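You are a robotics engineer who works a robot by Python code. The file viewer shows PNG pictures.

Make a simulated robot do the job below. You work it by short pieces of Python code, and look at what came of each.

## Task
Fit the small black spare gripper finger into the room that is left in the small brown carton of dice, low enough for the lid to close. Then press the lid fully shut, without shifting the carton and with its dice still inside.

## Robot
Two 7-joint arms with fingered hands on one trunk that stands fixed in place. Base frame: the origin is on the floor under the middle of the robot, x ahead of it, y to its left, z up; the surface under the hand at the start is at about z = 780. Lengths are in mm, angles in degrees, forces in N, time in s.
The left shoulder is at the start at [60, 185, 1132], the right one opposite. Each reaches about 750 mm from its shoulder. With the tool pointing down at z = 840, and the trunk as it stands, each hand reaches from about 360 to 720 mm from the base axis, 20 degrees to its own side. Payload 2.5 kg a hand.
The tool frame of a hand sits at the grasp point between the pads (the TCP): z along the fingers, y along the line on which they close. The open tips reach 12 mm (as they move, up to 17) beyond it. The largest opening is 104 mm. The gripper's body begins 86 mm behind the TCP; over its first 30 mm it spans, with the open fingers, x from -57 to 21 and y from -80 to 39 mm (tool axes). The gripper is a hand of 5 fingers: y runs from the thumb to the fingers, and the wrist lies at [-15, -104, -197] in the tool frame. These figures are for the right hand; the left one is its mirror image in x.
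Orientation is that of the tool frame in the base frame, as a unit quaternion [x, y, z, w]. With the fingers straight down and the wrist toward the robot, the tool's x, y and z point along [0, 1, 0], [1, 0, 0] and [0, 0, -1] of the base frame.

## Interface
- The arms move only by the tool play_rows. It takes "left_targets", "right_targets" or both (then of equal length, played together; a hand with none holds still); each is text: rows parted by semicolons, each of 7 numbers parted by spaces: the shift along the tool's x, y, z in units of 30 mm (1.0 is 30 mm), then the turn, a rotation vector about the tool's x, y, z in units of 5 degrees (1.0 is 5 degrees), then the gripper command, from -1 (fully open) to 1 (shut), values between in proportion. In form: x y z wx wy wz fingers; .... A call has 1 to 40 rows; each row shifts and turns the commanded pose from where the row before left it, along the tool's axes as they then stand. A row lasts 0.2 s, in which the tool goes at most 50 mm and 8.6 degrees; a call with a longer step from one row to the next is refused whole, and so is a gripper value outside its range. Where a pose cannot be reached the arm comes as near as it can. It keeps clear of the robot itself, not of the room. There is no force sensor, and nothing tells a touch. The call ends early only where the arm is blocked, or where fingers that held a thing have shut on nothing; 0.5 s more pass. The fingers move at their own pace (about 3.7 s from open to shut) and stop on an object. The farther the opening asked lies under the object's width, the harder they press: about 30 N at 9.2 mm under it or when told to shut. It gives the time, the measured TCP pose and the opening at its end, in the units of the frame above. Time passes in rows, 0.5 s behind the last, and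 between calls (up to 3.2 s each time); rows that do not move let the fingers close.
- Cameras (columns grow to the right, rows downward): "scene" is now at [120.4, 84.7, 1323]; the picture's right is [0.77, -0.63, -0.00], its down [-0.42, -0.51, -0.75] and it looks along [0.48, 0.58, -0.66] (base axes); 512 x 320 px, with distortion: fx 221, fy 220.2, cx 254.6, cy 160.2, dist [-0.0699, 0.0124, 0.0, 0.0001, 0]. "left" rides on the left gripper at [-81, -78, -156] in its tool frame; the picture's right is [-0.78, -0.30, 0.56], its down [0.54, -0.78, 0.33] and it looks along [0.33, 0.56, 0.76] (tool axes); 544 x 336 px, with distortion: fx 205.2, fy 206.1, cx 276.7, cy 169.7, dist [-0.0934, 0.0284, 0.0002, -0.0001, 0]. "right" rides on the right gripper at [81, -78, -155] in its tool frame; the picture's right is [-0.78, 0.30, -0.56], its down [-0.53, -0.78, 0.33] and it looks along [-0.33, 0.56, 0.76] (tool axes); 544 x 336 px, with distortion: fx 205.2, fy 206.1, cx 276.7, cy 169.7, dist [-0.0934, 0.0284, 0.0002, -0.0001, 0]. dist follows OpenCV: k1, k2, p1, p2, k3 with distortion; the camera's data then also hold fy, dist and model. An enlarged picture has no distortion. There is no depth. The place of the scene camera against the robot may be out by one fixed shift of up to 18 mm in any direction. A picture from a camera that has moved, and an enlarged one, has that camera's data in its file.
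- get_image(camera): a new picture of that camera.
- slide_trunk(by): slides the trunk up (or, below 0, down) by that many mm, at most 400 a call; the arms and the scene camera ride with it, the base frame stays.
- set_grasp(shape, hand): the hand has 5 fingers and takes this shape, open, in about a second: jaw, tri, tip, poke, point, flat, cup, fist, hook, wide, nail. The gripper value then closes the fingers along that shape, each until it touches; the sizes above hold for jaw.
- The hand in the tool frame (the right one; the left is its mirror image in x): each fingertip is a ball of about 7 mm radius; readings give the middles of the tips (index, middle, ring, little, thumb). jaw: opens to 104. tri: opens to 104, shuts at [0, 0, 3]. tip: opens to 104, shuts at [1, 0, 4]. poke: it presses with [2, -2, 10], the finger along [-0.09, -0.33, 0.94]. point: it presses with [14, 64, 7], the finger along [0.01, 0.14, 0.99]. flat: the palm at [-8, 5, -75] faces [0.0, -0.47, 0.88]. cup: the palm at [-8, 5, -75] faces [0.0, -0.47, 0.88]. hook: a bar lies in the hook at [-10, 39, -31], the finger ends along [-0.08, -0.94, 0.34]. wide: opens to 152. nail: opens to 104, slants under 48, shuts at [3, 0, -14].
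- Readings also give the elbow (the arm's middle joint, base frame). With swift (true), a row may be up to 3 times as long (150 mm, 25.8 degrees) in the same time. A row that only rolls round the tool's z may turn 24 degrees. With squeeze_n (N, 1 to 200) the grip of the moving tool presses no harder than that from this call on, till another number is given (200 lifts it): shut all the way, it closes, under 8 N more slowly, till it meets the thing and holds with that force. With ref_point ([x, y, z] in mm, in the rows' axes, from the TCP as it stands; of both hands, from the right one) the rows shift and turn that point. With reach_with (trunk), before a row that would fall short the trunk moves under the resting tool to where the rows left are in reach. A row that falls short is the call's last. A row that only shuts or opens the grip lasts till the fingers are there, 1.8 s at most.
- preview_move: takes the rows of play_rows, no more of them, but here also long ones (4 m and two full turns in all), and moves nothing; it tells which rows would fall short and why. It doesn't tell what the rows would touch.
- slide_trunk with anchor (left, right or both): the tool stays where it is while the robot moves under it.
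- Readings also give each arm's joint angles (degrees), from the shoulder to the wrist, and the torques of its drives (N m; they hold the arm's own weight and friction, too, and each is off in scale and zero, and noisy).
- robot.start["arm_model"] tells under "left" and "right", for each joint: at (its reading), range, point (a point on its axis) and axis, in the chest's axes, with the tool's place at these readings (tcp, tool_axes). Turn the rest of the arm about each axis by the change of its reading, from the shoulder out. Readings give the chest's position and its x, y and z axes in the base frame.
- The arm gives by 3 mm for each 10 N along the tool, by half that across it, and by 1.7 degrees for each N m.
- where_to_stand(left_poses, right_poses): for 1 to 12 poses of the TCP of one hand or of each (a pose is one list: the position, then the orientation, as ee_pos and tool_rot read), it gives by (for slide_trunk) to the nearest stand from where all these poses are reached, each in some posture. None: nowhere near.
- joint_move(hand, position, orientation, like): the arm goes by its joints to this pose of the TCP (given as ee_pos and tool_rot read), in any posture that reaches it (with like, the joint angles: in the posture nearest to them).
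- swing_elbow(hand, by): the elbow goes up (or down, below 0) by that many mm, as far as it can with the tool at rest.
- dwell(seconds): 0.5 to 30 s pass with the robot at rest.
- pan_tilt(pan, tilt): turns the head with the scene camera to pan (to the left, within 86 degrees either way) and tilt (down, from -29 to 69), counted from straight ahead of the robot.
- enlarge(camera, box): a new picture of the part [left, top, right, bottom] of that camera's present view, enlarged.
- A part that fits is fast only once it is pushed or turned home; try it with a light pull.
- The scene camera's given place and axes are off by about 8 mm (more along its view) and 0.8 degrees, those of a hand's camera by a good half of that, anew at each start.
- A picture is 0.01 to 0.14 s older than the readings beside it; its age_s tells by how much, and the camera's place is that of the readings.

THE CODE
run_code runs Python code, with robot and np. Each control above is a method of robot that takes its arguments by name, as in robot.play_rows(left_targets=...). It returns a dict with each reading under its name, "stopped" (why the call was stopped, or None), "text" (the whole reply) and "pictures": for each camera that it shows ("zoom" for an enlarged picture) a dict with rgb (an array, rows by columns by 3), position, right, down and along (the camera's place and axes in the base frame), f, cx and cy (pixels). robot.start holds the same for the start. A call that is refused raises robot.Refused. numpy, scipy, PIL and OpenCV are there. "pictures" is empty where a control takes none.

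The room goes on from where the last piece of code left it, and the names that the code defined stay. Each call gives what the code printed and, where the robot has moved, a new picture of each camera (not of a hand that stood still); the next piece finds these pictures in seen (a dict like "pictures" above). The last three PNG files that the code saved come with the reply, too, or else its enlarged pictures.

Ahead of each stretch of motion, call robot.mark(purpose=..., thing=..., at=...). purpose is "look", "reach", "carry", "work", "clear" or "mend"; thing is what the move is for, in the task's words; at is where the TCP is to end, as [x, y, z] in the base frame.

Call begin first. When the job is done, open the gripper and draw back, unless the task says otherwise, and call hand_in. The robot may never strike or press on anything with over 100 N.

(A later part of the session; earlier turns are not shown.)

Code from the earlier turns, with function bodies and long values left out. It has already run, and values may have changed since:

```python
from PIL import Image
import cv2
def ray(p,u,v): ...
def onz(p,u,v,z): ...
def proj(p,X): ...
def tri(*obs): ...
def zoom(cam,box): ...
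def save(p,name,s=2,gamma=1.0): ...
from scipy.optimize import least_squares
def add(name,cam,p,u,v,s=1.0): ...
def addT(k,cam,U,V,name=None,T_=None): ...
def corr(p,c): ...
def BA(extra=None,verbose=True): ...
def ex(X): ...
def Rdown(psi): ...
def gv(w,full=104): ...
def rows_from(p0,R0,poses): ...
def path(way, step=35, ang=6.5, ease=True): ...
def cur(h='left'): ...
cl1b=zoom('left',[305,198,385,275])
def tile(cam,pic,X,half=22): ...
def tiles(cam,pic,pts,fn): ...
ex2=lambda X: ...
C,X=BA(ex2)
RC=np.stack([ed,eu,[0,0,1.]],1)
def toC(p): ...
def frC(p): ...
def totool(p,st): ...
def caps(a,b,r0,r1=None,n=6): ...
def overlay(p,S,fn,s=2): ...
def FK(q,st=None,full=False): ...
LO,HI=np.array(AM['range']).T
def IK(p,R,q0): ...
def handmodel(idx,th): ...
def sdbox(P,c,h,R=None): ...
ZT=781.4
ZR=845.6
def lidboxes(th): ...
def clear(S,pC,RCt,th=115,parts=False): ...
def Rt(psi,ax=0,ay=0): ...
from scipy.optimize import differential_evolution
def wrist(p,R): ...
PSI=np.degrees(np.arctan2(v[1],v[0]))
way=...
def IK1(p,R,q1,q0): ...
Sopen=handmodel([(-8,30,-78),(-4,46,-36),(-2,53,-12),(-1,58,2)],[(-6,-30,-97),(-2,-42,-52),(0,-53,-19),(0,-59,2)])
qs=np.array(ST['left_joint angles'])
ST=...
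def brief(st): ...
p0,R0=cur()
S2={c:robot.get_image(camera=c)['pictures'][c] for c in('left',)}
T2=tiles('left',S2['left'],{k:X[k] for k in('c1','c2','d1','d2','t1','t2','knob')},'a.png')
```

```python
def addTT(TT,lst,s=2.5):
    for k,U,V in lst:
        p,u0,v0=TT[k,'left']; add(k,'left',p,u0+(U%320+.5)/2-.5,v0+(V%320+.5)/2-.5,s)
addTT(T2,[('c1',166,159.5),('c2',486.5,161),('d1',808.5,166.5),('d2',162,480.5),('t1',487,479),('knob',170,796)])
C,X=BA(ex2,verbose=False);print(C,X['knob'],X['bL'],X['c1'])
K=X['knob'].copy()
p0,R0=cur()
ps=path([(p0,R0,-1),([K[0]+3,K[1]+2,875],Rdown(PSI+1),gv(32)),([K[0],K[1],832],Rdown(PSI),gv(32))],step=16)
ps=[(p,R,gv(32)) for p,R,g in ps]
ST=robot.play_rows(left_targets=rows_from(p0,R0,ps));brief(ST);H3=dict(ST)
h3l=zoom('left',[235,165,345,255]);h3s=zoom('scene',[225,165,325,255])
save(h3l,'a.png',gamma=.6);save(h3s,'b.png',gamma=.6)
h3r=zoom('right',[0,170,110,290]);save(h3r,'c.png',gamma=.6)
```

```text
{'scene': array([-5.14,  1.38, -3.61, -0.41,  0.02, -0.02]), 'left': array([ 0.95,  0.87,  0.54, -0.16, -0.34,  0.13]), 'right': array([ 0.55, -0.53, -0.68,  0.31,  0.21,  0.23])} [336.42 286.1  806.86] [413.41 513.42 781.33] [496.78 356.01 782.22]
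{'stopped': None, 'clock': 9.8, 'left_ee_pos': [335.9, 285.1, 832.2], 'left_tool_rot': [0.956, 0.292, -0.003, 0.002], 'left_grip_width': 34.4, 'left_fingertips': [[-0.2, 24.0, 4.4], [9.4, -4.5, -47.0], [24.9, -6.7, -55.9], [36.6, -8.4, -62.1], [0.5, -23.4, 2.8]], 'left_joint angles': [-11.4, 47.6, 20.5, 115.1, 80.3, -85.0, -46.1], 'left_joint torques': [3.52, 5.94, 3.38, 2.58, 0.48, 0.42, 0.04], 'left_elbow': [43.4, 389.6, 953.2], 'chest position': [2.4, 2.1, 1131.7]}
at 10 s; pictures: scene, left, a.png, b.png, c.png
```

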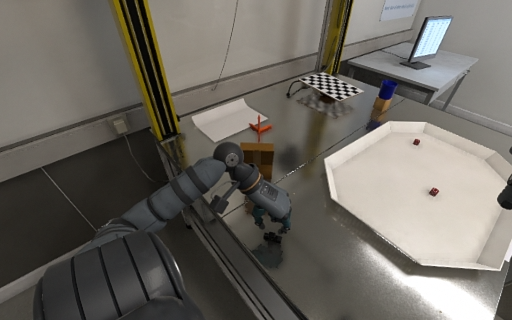

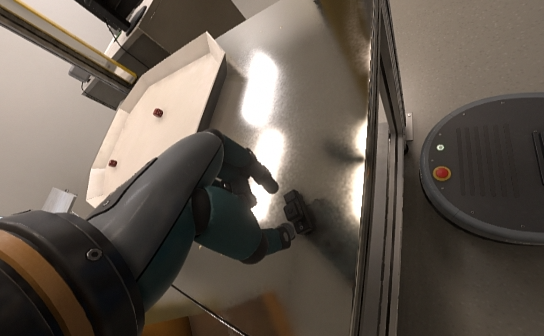

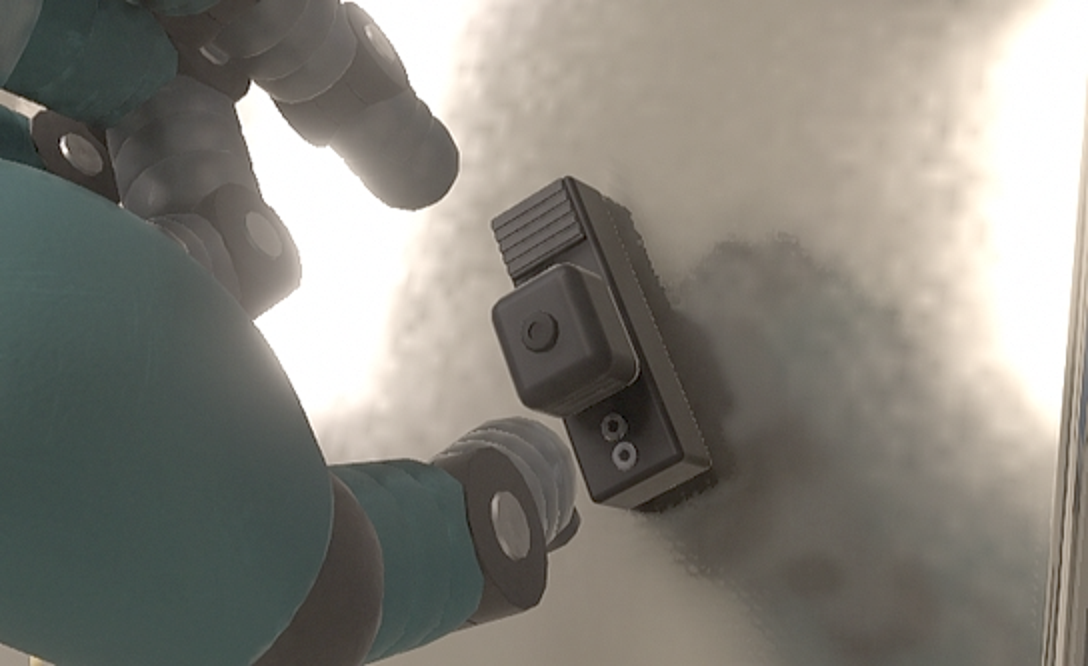

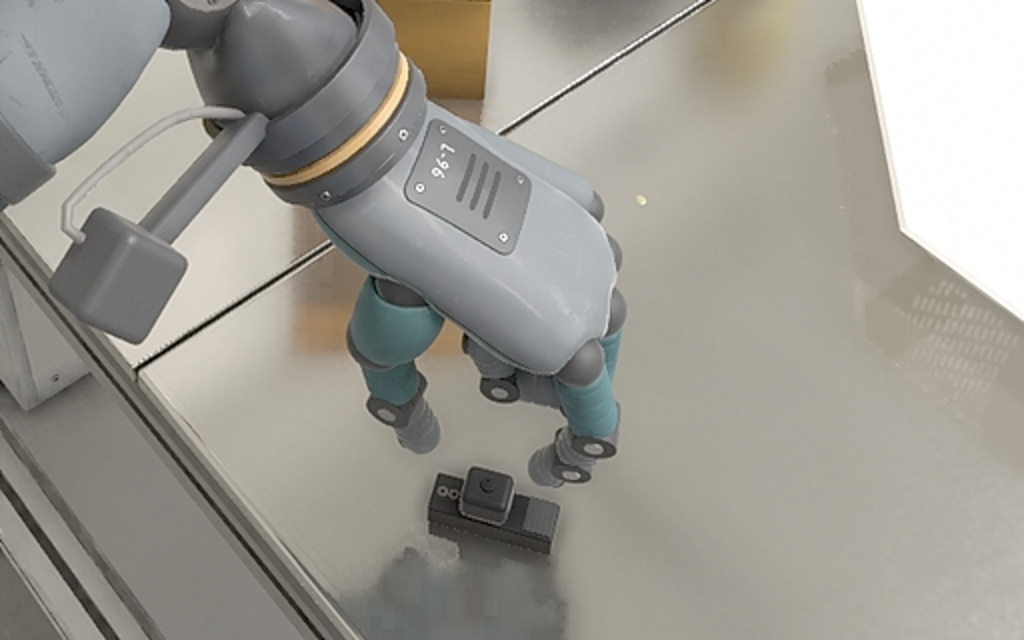

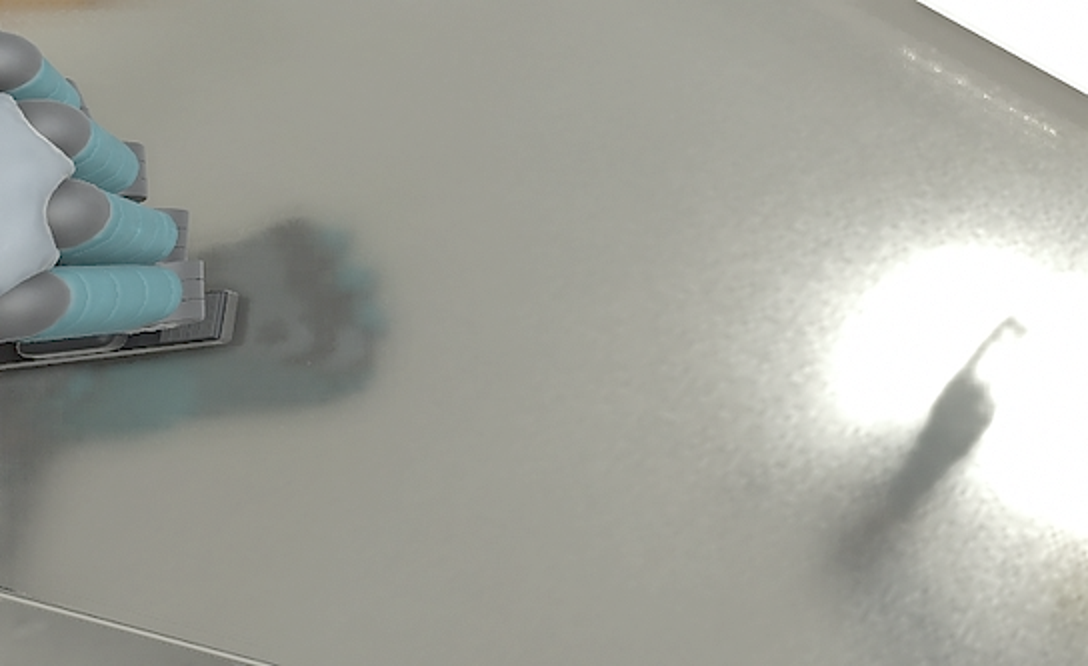

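```python
h3s2=zoom('scene',[240,190,312,250]);h3l2=zoom('left',[185,120,335,280])
b0=totool(corr(h3s,C['scene']),H3);b1=totool(corr(h3l,C['left']),H3)
for n,A,B in [('knob',(488,485),(536,330)),('screw',(443,491),(624,455)),('iDIP',(571,476),(376,41)),('tIP',(386,414),(511,526)),('mDIP',(500,393),(263,235)),('itip',(549,467),(412,163)),('botcorner',(429,532),(710,467))]:
    print(n,tri((b0,A[0]/2,A[1]/2),(b1,B[0]/2,B[1]/2)))
S34=handmodel([(-8,30,-78),(-4,44,-34),(-2,35,-9),(0,24,4.4)],[(-6,-30,-97),(-2,-48,-53),(0,-38,-17),(0.5,-23.4,2.8)])
overlay(totool(corr(h3s2,C['scene']),H3),S34,'a.png');overlay(totool(corr(h3l2,C['left']),H3),S34[:91],'b.png');overlay(totool(corr(h3r,C['right']),H3),S34[:91],'c.png')
```

```text
knob (array([ 0.58, -0.2 , 23.78]), [0.64, 0.64])
screw (array([  1.16, -17.02,  37.65]), [0.45, 0.45])
iDIP (array([ -9.5 ,  29.35, -13.23]), [0.62, 0.62])
tIP (array([ -9.78, -36.75, -21.22]), [0.31, 0.31])
mDIP (array([  1.3 ,   0.57, -34.15]), [0.25, 0.25])
itip (array([ 0.05, 20.67,  1.97]), [0.14, 0.14])
botcorner (array([ -4.67, -19.46,  56.22]), [2.03, 2.03])
at 10 s; pictures: a.png, b.png, c.png
```

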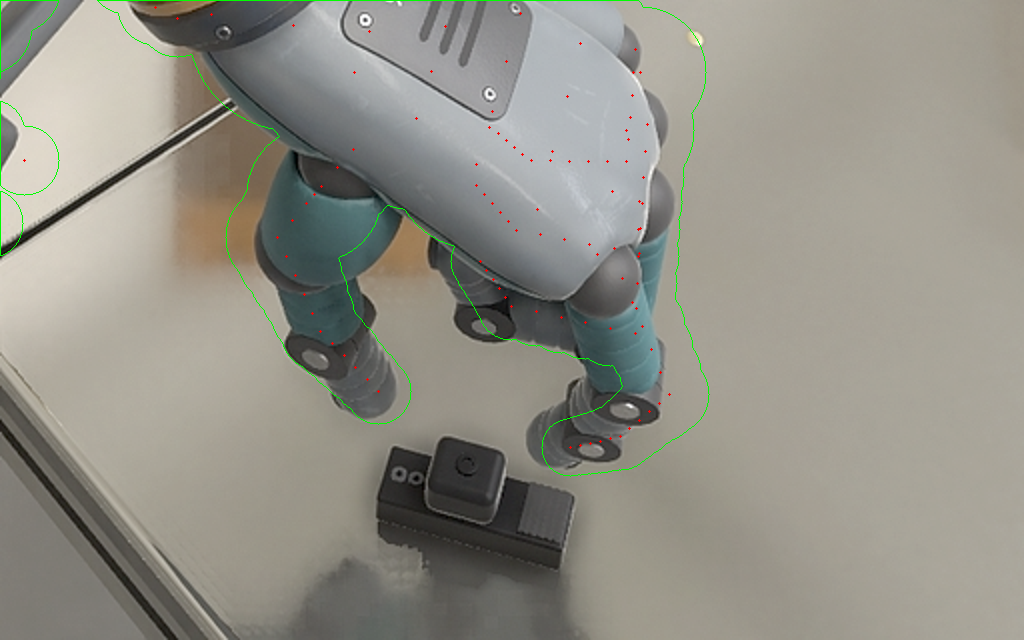

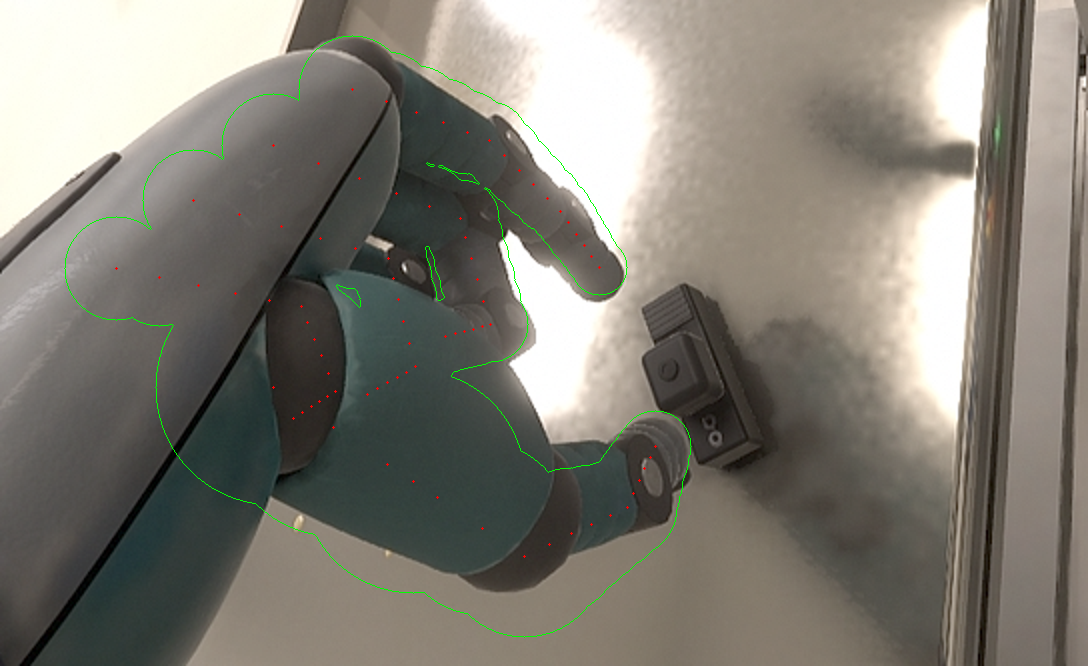

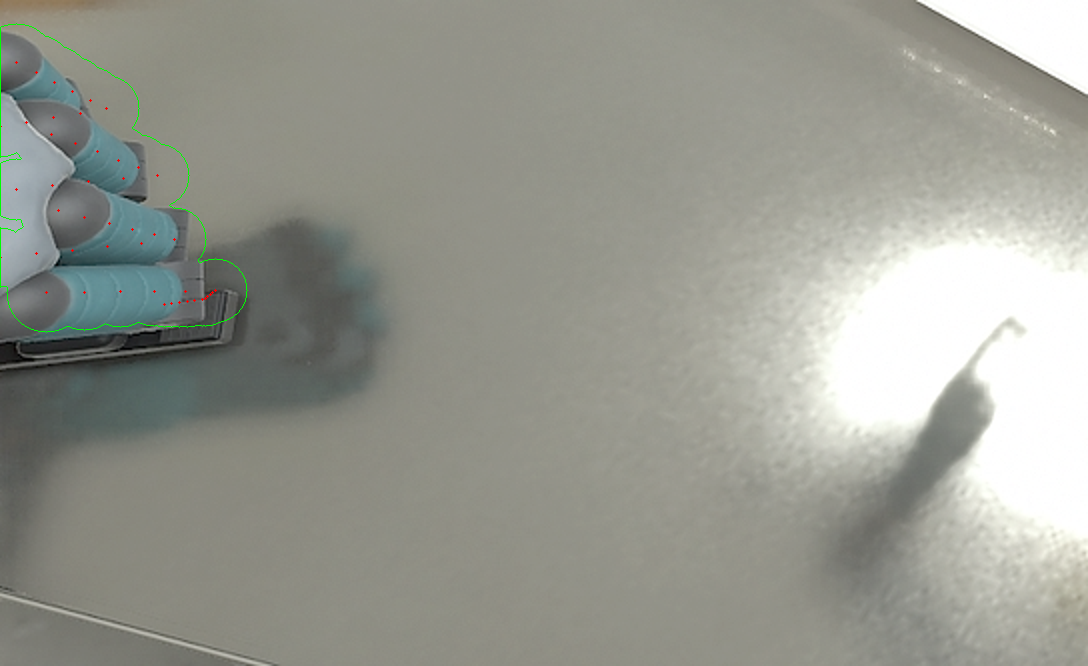

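```python
Kk=onz(corr(h3l,C['left']),536/2,330/2,806.8);print(Kk)
p0,R0=cur()
tgt=np.array([(Kk[0]+K[0])/2,(Kk[1]+K[1])/2,804.7])
ps=path([(p0,R0,gv(32)),(tgt,Rdown(PSI),gv(32))],step=10)
ps+=[(tgt,Rdown(PSI),1)]
ST=robot.play_rows(left_targets=rows_from(p0,R0,ps),squeeze_n=8);brief(ST);H4=dict(ST)
h4l=zoom('left',[230,165,330,255]);h4s=zoom('scene',[235,195,315,262])
save(h4l,'a.png',gamma=.6);save(h4s,'b.png',gamma=.6)
```

```text
[337.88 285.45 806.8 ]
{'stopped': None, 'clock': 12.7, 'left_ee_pos': [337.0, 284.0, 805.4], 'left_tool_rot': [0.957, 0.292, 0.0, -0.002], 'left_grip_width': 17.9, 'left_fingertips': [[-0.8, 14.7, 2.6], [9.4, -4.1, -52.2], [24.9, -6.9, -59.8], [36.0, -7.9, -65.9], [-0.4, -13.1, 2.4]], 'left_joint angles': [-12.6, 45.5, 18.1, 112.7, 77.5, -81.8, -49.7], 'left_joint torques': [3.19, 5.49, 3.01, 2.71, 0.53, 0.42, 0.04], 'left_elbow': [39.3, 381.2, 947.2], 'chest position': [2.4, 2.1, 1131.7]}
at 13 s; pictures: scene, left, a.png, b.png
```

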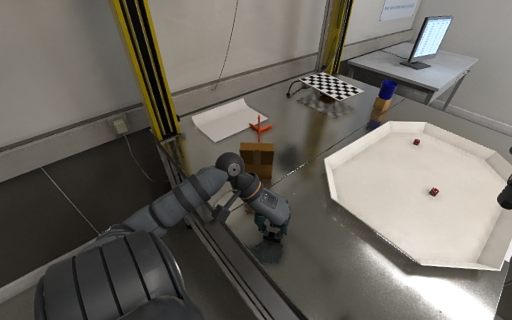

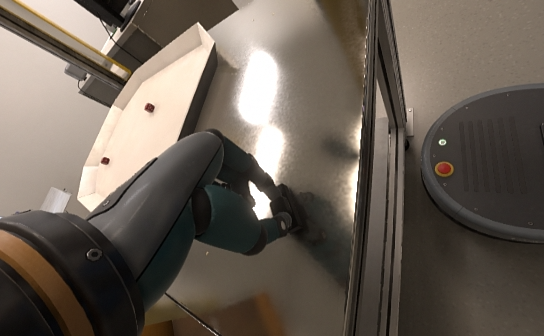

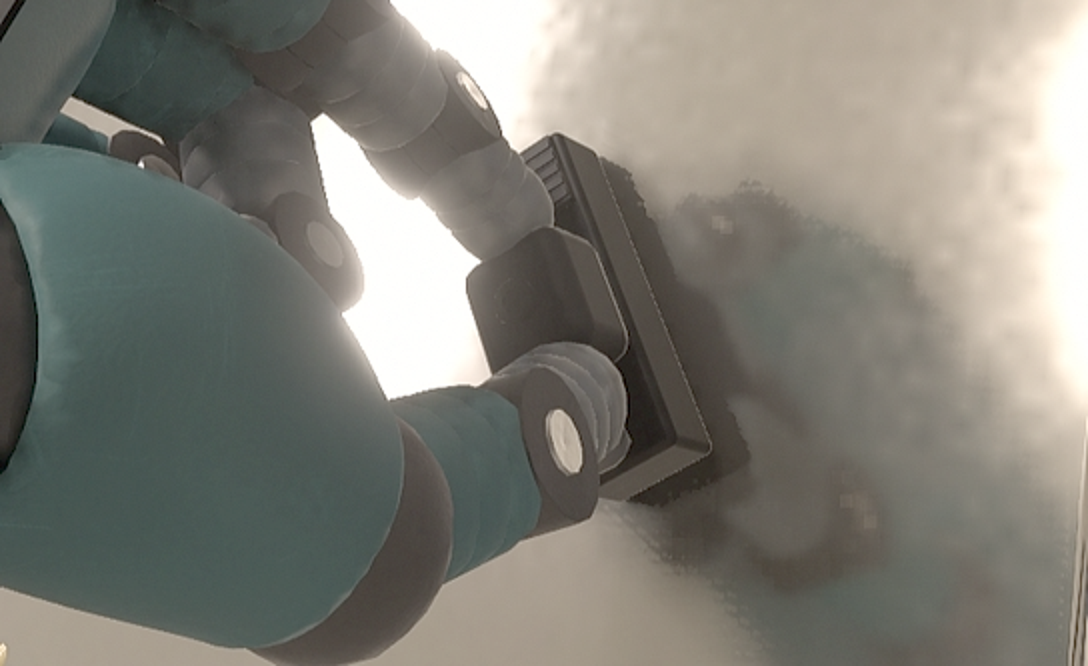

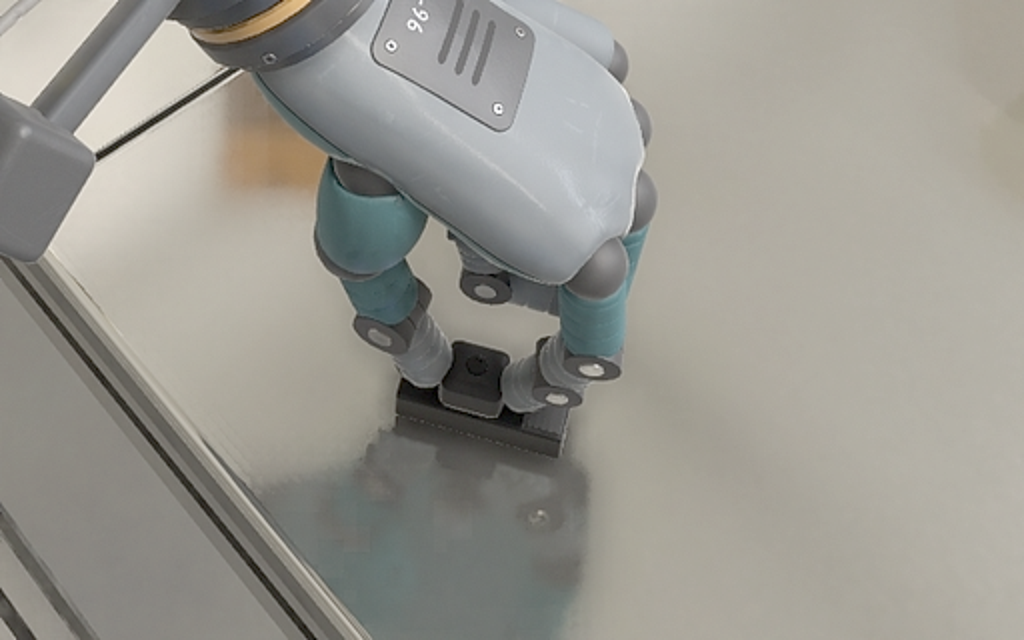

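```python
b0=totool(corr(h4s,C['scene']),H4);b1=totool(corr(h4l,C['left']),H4)
for n,A,B in [('knob',(477,365),(513,303)),('iDIP',(557,400),(471,90)),('tIP',(379,336),(566,441)),('mDIP',(485,291),(325,243))]:
    print(n,tri((b0,A[0]/2,A[1]/2),(b1,B[0]/2,B[1]/2)))
def handmodel(idx,th):
    S=[]
    def fing(p,r=(9.5,9.5,8.5,7)):
        for i in range(3):S.extend(caps(p[i],p[i+1],r[i],r[i+1]))
    fing(idx);fing([(11,30,-80),(11,31,-32),(10,3,-33),(9,-4,-48)]);fing([(29,28,-84),(28,25,-37),(26,-1,-40),(25,-7,-56)]);fing([(46,22,-88),(44,16,-49),(40,-3,-49),(37,-8,-62)])
    fing(th,(13,12,10.5,8));S.append([*(np.array(th[0])*.5+np.array(th[1])*.5),15])
    return np.vstack([S,Sopen[91:]])
Sg=handmodel([(-8,30,-78),(-4,33,-32),(-2,24,-10),(-.8,14.7,2.6)],[(-6,-28,-97),(-3,-39,-52),(-1,-28,-17),(-.4,-14,2.4)])
Sr=handmodel([(-8,30,-78),(-4,35,-32),(-2,28,-10),(-.8,19.5,4)],[(-6,-28,-97),(-3,-40,-52),(-1,-32,-17),(-.4,-19.5,3)])
h4l2=zoom('left',[185,120,335,280]);h4r=zoom('right',[0,170,110,290])
overlay(totool(corr(h4l2,C['left']),H4),Sg[:91],'a.png');overlay(b0,Sg,'b.png');overlay(totool(corr(h4r,C['right']),H4),Sg[:91],'c.png')
Sobj=np.array([[x,y,z,3] for x in(-5,0,5) for y in np.linspace(-18,25,10) for z in(15,21)])
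eu=(X['hL']-X['hR']+X['farL']-X['farR']);eu[2]=0;eu/=np.linalg.norm(eu);ed=np.cross(eu,[0,0,1.]);O=(X['hL']+X['hR'])/2;O[2]=0;RC=np.stack([ed,eu,[0,0,1.]],1);print(O,ed)
SS=np.vstack([Sr,Sobj])
for psi in(-25,-20,-15,-10,-5):
  for lim in(.01,4):
    def f(x):return -clear(SS,np.array([x[0],x[1],808]),RC.T@Rt(psi,x[2],x[3]).as_matrix())
    s=differential_evolution(f,[(25,60),(-15,15),(-lim,lim),(-lim*2,lim*2)],maxiter=30,popsize=8,seed=1,polish=False);x=s.x
    print(psi,x.round(1),clear(SS,np.array([x[0],x[1],808]),RC.T@Rt(psi,x[2],x[3]).as_matrix(),parts=True))
```

```text
knob (array([-0.74, -2.86, -3.43]), [0.19, 0.19])
iDIP (array([ -9.77,  20.7 , -12.79]), [0.15, 0.15])
tIP (array([-10.88, -28.58, -21.62]), [0.52, 0.52])
mDIP (array([  0.29,  -2.9 , -38.18]), [0.65, 0.65])
[449.09 480.63   0.  ] [ 0.68  0.74 -0.  ]
-25 [39.9 -0.9  0.   0. ] {'near': 12.6, 'far': 5.2, 'L': 0.6, 'R': 0.6, 'lid': 13.6, 'flap': 24.2, 'dice': 3.8}
-25 [48.1  2.1  3.9  3.1] {'near': 19.7, 'far': 3.3, 'L': 1.1, 'R': 1.1, 'lid': 20.7, 'flap': 24.2, 'dice': 3.6}
-20 [46.9 -0.6  0.   0. ] {'near': 16.4, 'far': 2.2, 'L': 1.6, 'R': 1.6, 'lid': 17.4, 'flap': 23.8, 'dice': 3.6}
-20 [41.1  2.   3.9  1.2] {'near': 11.3, 'far': 4.1, 'L': 2.0, 'R': 2.0, 'lid': 12.5, 'flap': 19.6, 'dice': 7.4}
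-15 [39.6 -0.3 -0.   0. ] {'near': 6.6, 'far': 5.7, 'L': 2.8, 'R': 2.8, 'lid': 7.7, 'flap': 13.4, 'dice': 5.6}
-15 [44.   3.4  4.   4.4] {'near': 9.7, 'far': 5.8, 'L': 3.2, 'R': 3.2, 'lid': 10.8, 'flap': 9.8, 'dice': 4.2}
-10 [41.2 -0.   0.   0. ] {'near': 5.6, 'far': 5.1, 'L': 4.3, 'R': 4.3, 'lid': 6.6, 'flap': 9.4, 'dice': 5.8}
-10 [41.2  3.   4.   2.1] {'near': 6.0, 'far': 5.2, 'L': 4.7, 'R': 4.7, 'lid': 7.1, 'flap': 8.0, 'dice': 6.2}
-5 [42.   2.4  0.  -0. ] {'near': 3.9, 'far': 5.2, 'L': 3.8, 'R': 8.3, 'lid': 4.9, 'flap': 5.1, 'dice': 3.8}
-5 [42.8  4.6  4.   2.4] {'near': 5.1, 'far': 5.0, 'L': 5.1, 'R': 7.6, 'lid': 6.2, 'flap': 5.2, 'dice': 5.2}
at 13 s; pictures: a.png, b.png, c.png
```

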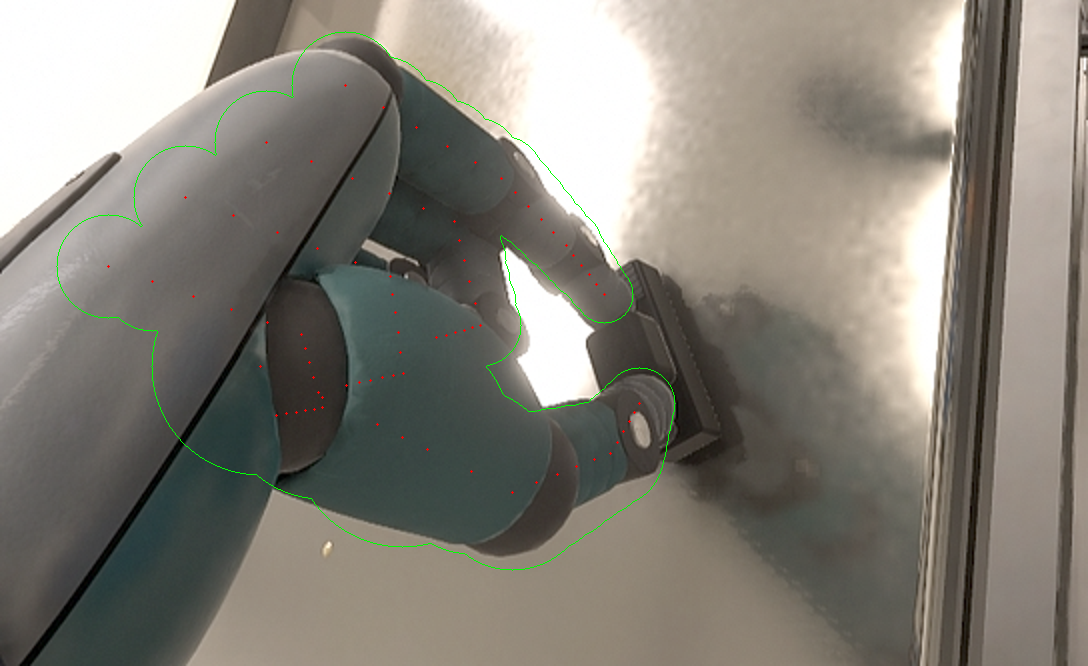

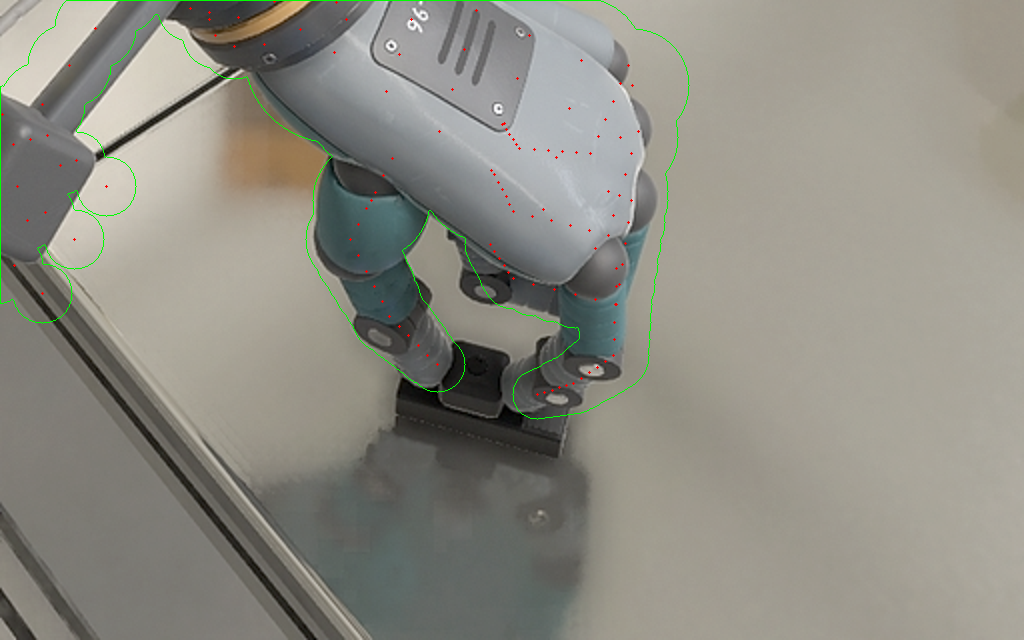

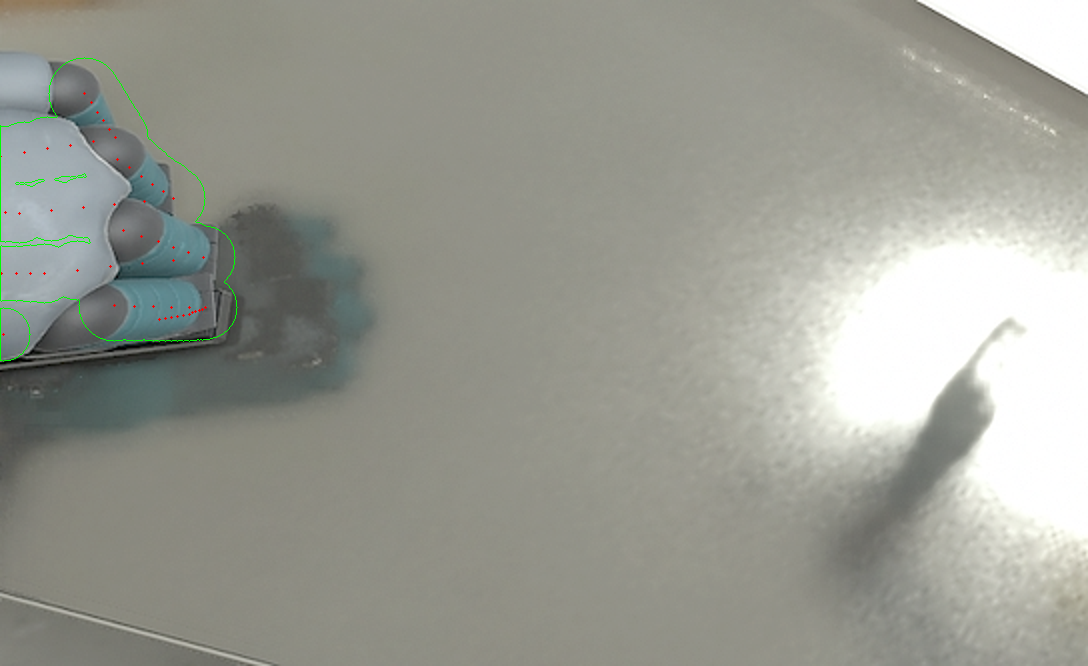

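```python
p0,R0=cur()
way=[(p0,R0,1),(p0+[0,0,22],R0,1),(frC([-130,-108,868]),Rdown(-42),1),(frC([-20,-122,890]),Rdown(-28),1),(frC([38,-70,893]),Rdown(-16),1),(frC([41.2,0,885]),Rdown(-10),1)]
ps=[(p0+[0,0,6],R0,1),(p0+[0,0,16],R0,1)]+path([(p0+[0,0,16],R0,1),(p0+[4,1,32],R0,1)]+way[2:],step=26)
SG=np.vstack([Sg,Sobj])
cl_=[round(clear(SG,toC(p),RC.T@R.as_matrix())) for p,R,g in ps];print(cl_)
pv=robot.preview_move(left_targets=rows_from(p0,R0,ps+[(frC([41.2,0,807]),Rdown(-10),1)]))['text'];print(pv)
if min(cl_)>12 and pv.startswith('every'):
    robot.mark(purpose='carry',thing='spare gripper finger into the carton of dice',at=frC([41.2,0,808]).round().tolist())
    ST=robot.play_rows(left_targets=rows_from(p0,R0,ps));brief(ST);H5=dict(ST);print(toC(cur()[0]))
    h5l=zoom('left',[215,130,385,300]);h5s=zoom('scene',[200,85,310,190])
    save(h5l,'a.png',gamma=.6);save(h5s,'b.png',gamma=.6)
```

```text
[112, 114, 113, 106, 91, 73, 59, 51, 49, 41, 33, 28, 16, 8, 21, 23, 21, 20, 25]
every row is in reach
left fingertips at the last pose, as now bent (base frame): [[491.0, 510.0, 805.0], [473.0, 523.0, 859.0], [473.0, 539.0, 867.0], [474.0, 550.0, 873.0], [462.0, 515.0, 805.0]]
at 13 s; pictures: scene
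```

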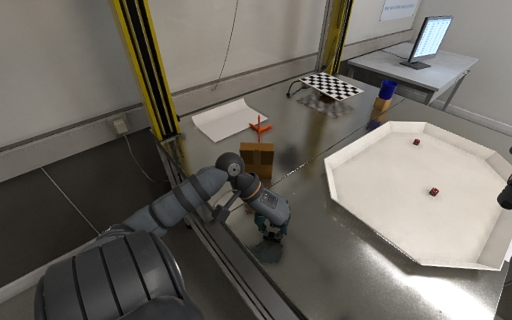

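```python
way=[(frC([-125,-112,868]),Rdown(-42),1),(frC([-10,-132,892]),Rdown(-30),1),(frC([48,-95,897]),Rdown(-22),1),(frC([48,-40,895]),Rdown(-14),1),(frC([41.2,0,885]),Rdown(-10),1)]
ps=[(p0+[0,0,6],R0,1),(p0+[0,0,16],R0,1)]+path([(p0+[0,0,16],R0,1),(p0+[4,1,32],R0,1)]+way,step=26)
cl_=[round(clear(SG,toC(p),RC.T@R.as_matrix())) for p,R,g in ps];print(cl_)
pv=robot.preview_move(left_targets=rows_from(p0,R0,ps+[(frC([41.2,0,807]),Rdown(-10),1)]))['text'];print(pv)
if min(cl_)>15 and pv.startswith('every'):
    robot.mark(purpose='carry',thing='spare gripper finger into the carton of dice',at=frC([41.2,0,808]).round().tolist())
    ST=robot.play_rows(left_targets=rows_from(p0,R0,ps));brief(ST);H5=dict(ST);print(toC(cur()[0]))
    h5l=zoom('left',[215,130,385,300]);h5s=zoom('scene',[200,85,310,190])
    save(h5l,'a.png',gamma=.6);save(h5s,'b.png',gamma=.6)
```

```text
[112, 114, 113, 106, 90, 73, 59, 51, 49, 44, 38, 38, 33, 30, 38, 32, 26, 24, 22, 25]
every row is in reach
left fingertips at the last pose, as now bent (base frame): [[490.0, 510.0, 804.0], [473.0, 523.0, 859.0], [473.0, 539.0, 867.0], [474.0, 550.0, 873.0], [462.0, 515.0, 805.0]]
{'stopped': None, 'clock': 17.2, 'left_ee_pos': [476.7, 514.9, 885.2], 'left_tool_rot': [0.766, 0.643, -0.001, 0.003], 'left_grip_width': 17.9, 'left_fingertips': [[0.3, 14.8, 3.7], [8.7, -2.5, -59.1], [25.5, -4.1, -66.2], [36.9, -5.3, -70.7], [0.7, -12.6, 2.3]], 'left_joint angles': [35.6, 57.3, 2.2, 58.0, 66.8, -76.9, -38.2], 'left_joint torques': [7.31, 7.2, 2.77, 2.75, 0.3, 0.4, 0.05], 'left_elbow': [159.7, 413.7, 1024.9], 'chest position': [2.8, 1.6, 1132.9]}
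[ 43.91   2.87 885.2 ]
at 17 s; pictures: scene, left, a.png, b.png
```

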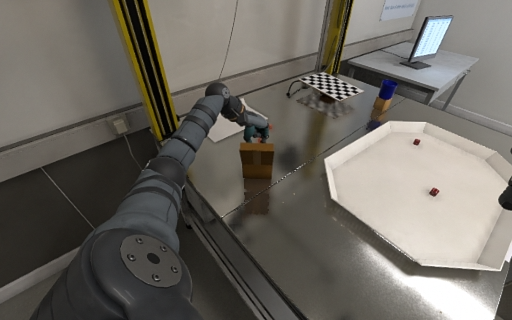

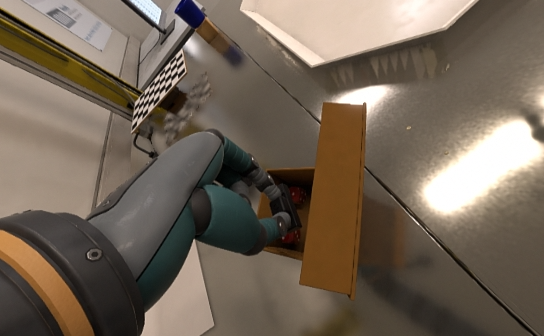

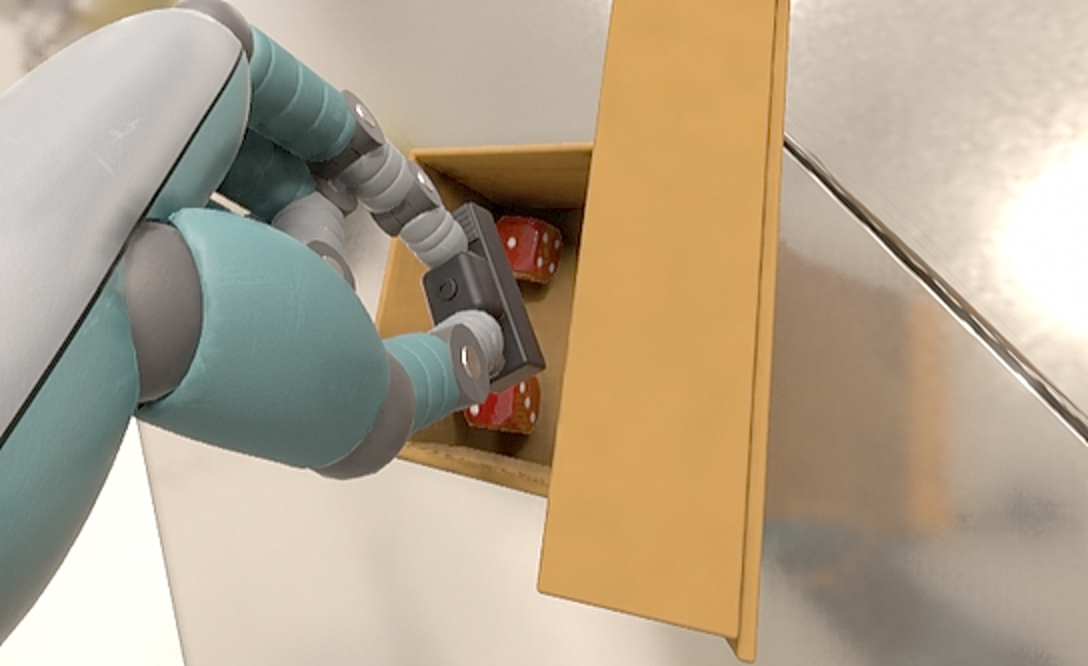

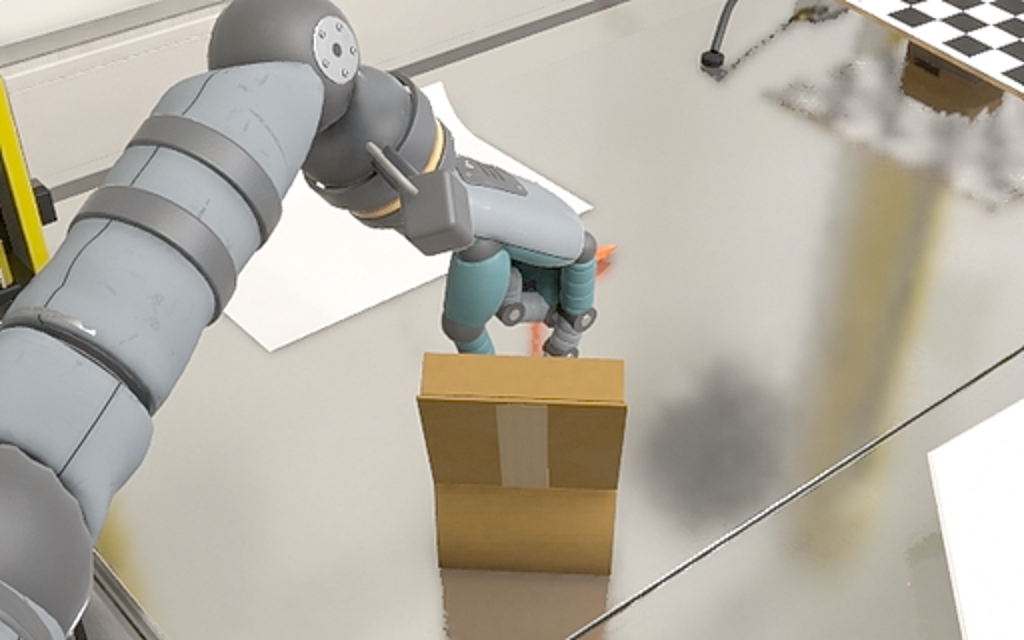

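```python
def drawcarton(p,cam,fn,th=115,s=2,S=None,st=None,gamma=.7):
    q=corr(p,C[cam]);a=np.array(Image.fromarray((255*(p['rgb']/255.)**gamma).astype(np.uint8)).resize((p['rgb'].shape[1]*s,p['rgb'].shape[0]*s),Image.BICUBIC))
    def poly(P,col):
        uv=proj(q,frC(P))*s+.5;cv2.polylines(a,[np.round(uv).astype(np.int32)],True,col,1)
    poly([[0,48.5,ZR],[98.5,48.5,ZR],[98.5,-48.5,ZR],[0,-48.5,ZR]],(0,255,0))
    poly([[0,48.5,ZT],[98.5,48.5,ZT],[98.5,-48.5,ZT],[0,-48.5,ZT]],(0,160,255))
    if th==115:poly([toC(X[k]) for k in('flapL','flapR','lidR','lidL')],(0,0,255))
    Image.fromarray(a).save(fn)
h5l2=zoom('left',[235,90,385,305]);drawcarton(h5l2,'left','a.png')
q=corr(h5l,C['left'])
for k,U,V in[('farR',410,150),('flapL',538,590),('lidL',753,660)]:print(k,toC(onz(q,U/2,V/2,X[k][2])),toC(X[k]))
print('pip',toC(tri((q,256,121),(corr(cl1b,C['left']),433/2,167/2))[0]),toC(onz(q,256,121,803)))
h5l3=zoom('left',[230,165,330,255]);save(h5l3,'b.png',gamma=.6)
```

```text
farR [ 97.59 -49.21 845.45] [ 98.48 -48.7  845.45]
flapL [-23.23  45.86 949.81] [-22.85  46.88 949.81]
lidL [-44.59  47.56 940.95] [-44.29  48.69 940.95]
pip [ 77.92 -27.61 803.05] [ 77.64 -28.15 803.  ]
at 17 s; pictures: a.png, b.png
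```

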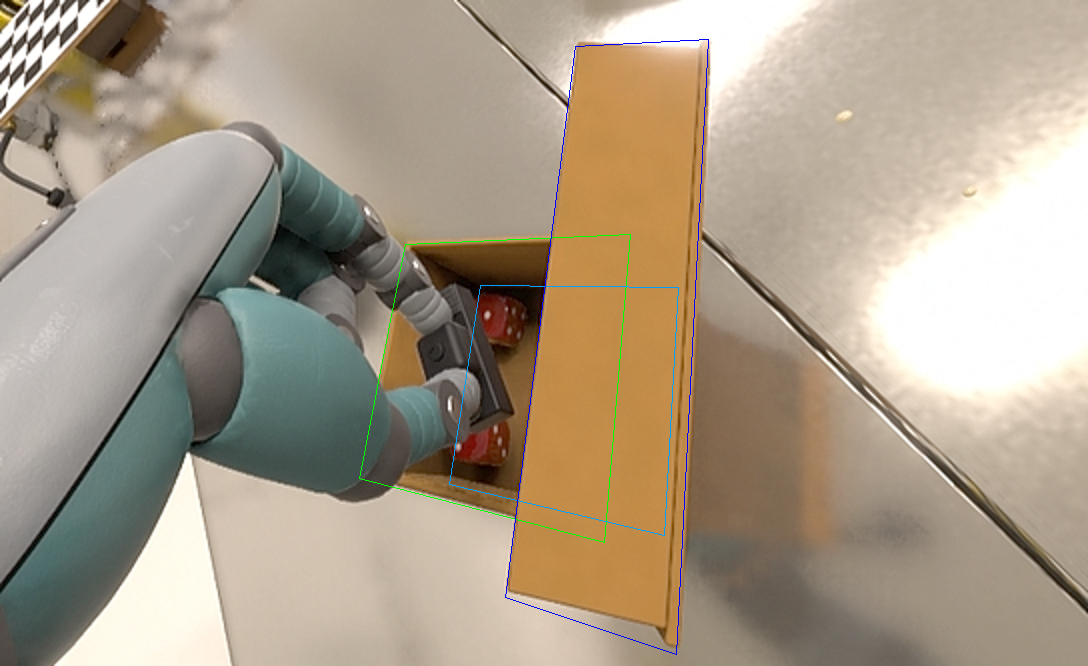

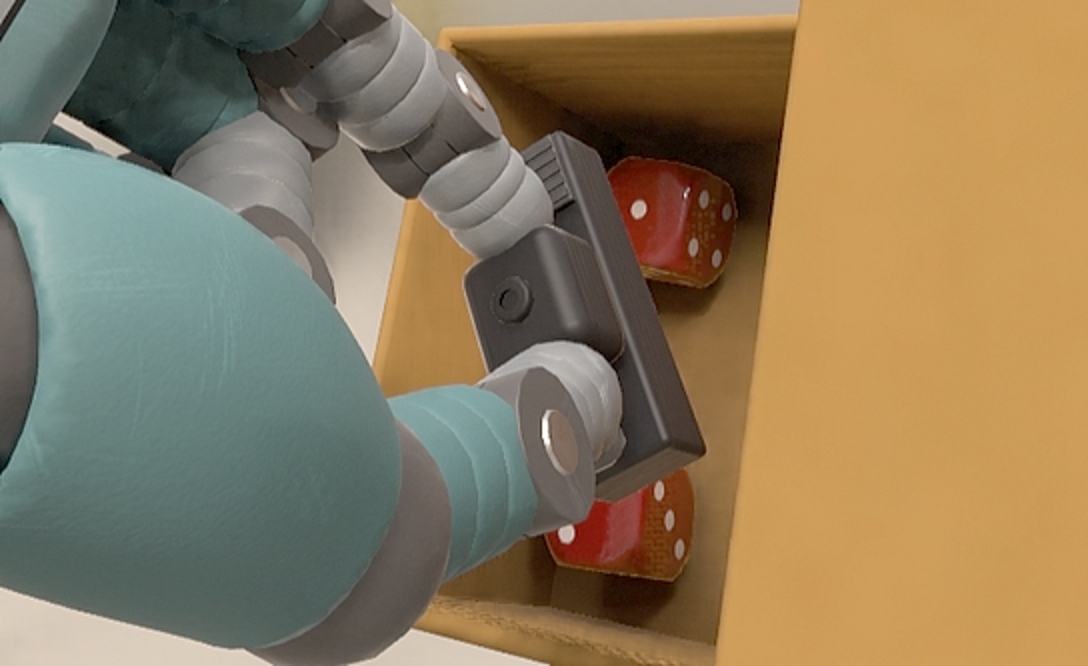

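```python
p0,R0=cur()
ps=path([(p0,R0,1),(frC([41.7,-1,850]),Rdown(-10),1),(frC([41.7,-1,808.3]),Rdown(-10),1)],step=10)
print([round(clear(SG,toC(p)+[.6,.9,0],RC.T@R.as_matrix()),1) for p,R,g in ps])
ST=robot.play_rows(left_targets=rows_from(p0,R0,ps));brief(ST);H6=dict(ST);print(toC(cur()[0]))
h6l=zoom('left',[200,120,400,310]);h6s=zoom('scene',[200,85,310,190])
save(h6l,'a.png',gamma=.6);save(h6s,'b.png',gamma=.6)
```

```text
[np.float64(25.2), np.float64(20.5), np.float64(19.1), np.float64(18.6), np.float64(15.4), np.float64(7.4), np.float64(4.7), np.float64(4.7), np.float64(4.7)]
{'stopped': None, 'clock': 19.4, 'left_ee_pos': [478.1, 508.9, 808.5], 'left_tool_rot': [0.767, 0.642, 0.001, -0.002], 'left_grip_width': 17.8, 'left_fingertips': [[0.3, 14.8, 3.7], [8.7, -2.5, -59.1], [25.5, -4.1, -66.2], [36.9, -5.3, -70.7], [-1.0, -12.8, 2.5]], 'left_joint angles': [30.1, 52.0, 2.6, 52.4, 66.1, -67.4, -44.4], 'left_joint torques': [6.2, 7.14, 2.68, 2.95, 0.38, 0.41, 0.01], 'left_elbow': [155.5, 397.6, 999.0], 'chest position': [2.7, 1.4, 1132.9]}
[ 40.45  -2.22 808.5 ]
at 19 s; pictures: scene, left, a.png, b.png
```

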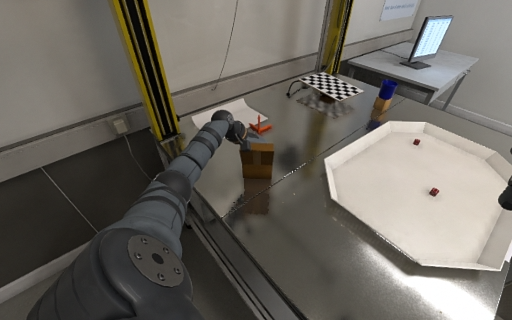

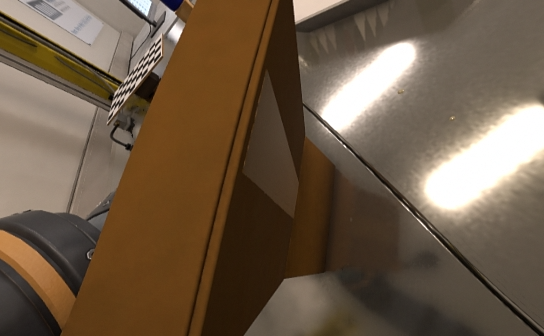

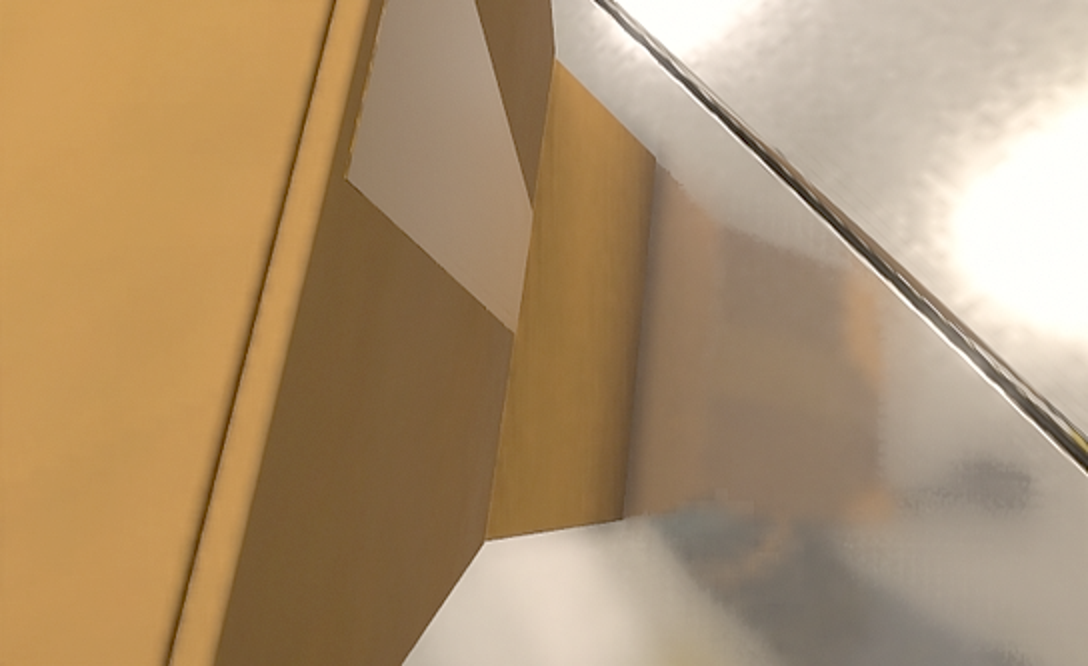

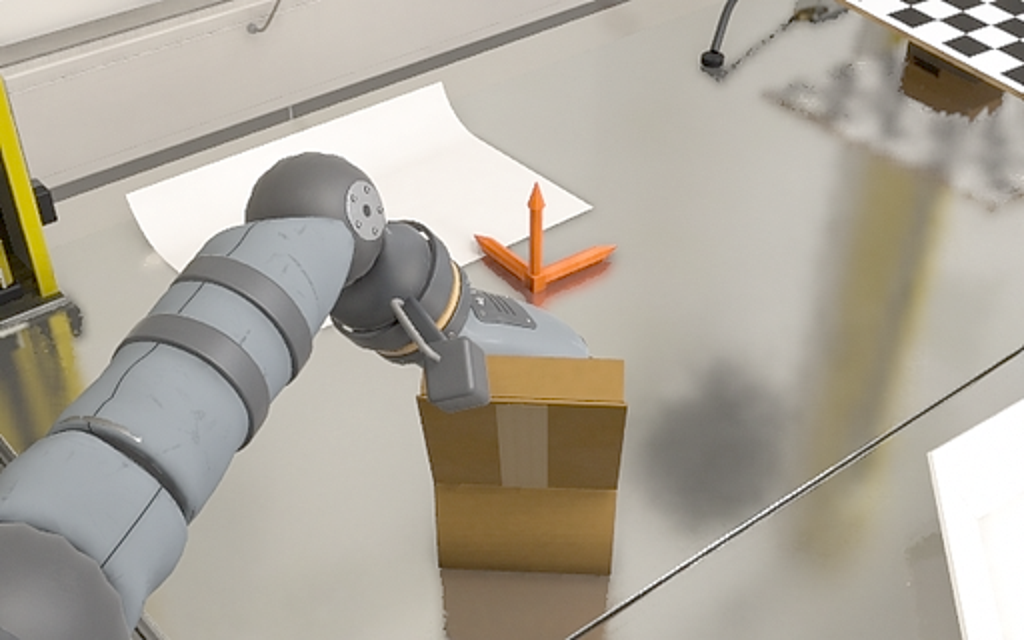

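```python
p0,R0=cur()
g=gv(25)
robot.mark(purpose='clear',thing='spare gripper finger',at=frC([41,-1,975]).round().tolist())
ps=[(p0,R0,g),(p0+[0,0,6],R0,g),(p0+[0,0.5,17],R0,g)]+path([(p0+[0,0.5,17],R0,g),(frC([41.5,-1,880]),R0,g),(frC([41.5,-1,975]),R0,g)],step=26)
ST=robot.play_rows(left_targets=rows_from(p0,R0,ps));brief(ST);H7=dict(ST);print(toC(cur()[0]))
h7l=zoom('left',[265,155,415,300]);h7s=zoom('scene',[200,85,310,190])
save(h7l,'a.png',gamma=.6);save(h7s,'b.png',gamma=.6)
```

```text
{'stopped': None, 'clock': 22.4, 'left_ee_pos': [475.7, 511.7, 974.4], 'left_tool_rot': [0.767, 0.642, 0.001, -0.002], 'left_grip_width': 25.8, 'left_fingertips': [[-1.0, 18.7, 4.7], [7.7, -4.9, -48.0], [24.6, -7.2, -56.0], [37.5, -8.2, -62.1], [-0.9, -19.3, 3.5]], 'left_joint angles': [50.9, 60.2, -2.8, 59.6, 63.8, -88.6, -33.4], 'left_joint torques': [6.59, 6.1, 2.75, 2.79, 0.39, 0.49, 0.02], 'left_elbow': [174.2, 419.5, 1061.8], 'chest position': [2.8, 1.6, 1132.8]}
[ 40.88   1.44 974.4 ]
at 22 s; pictures: scene, left, a.png, b.png
```

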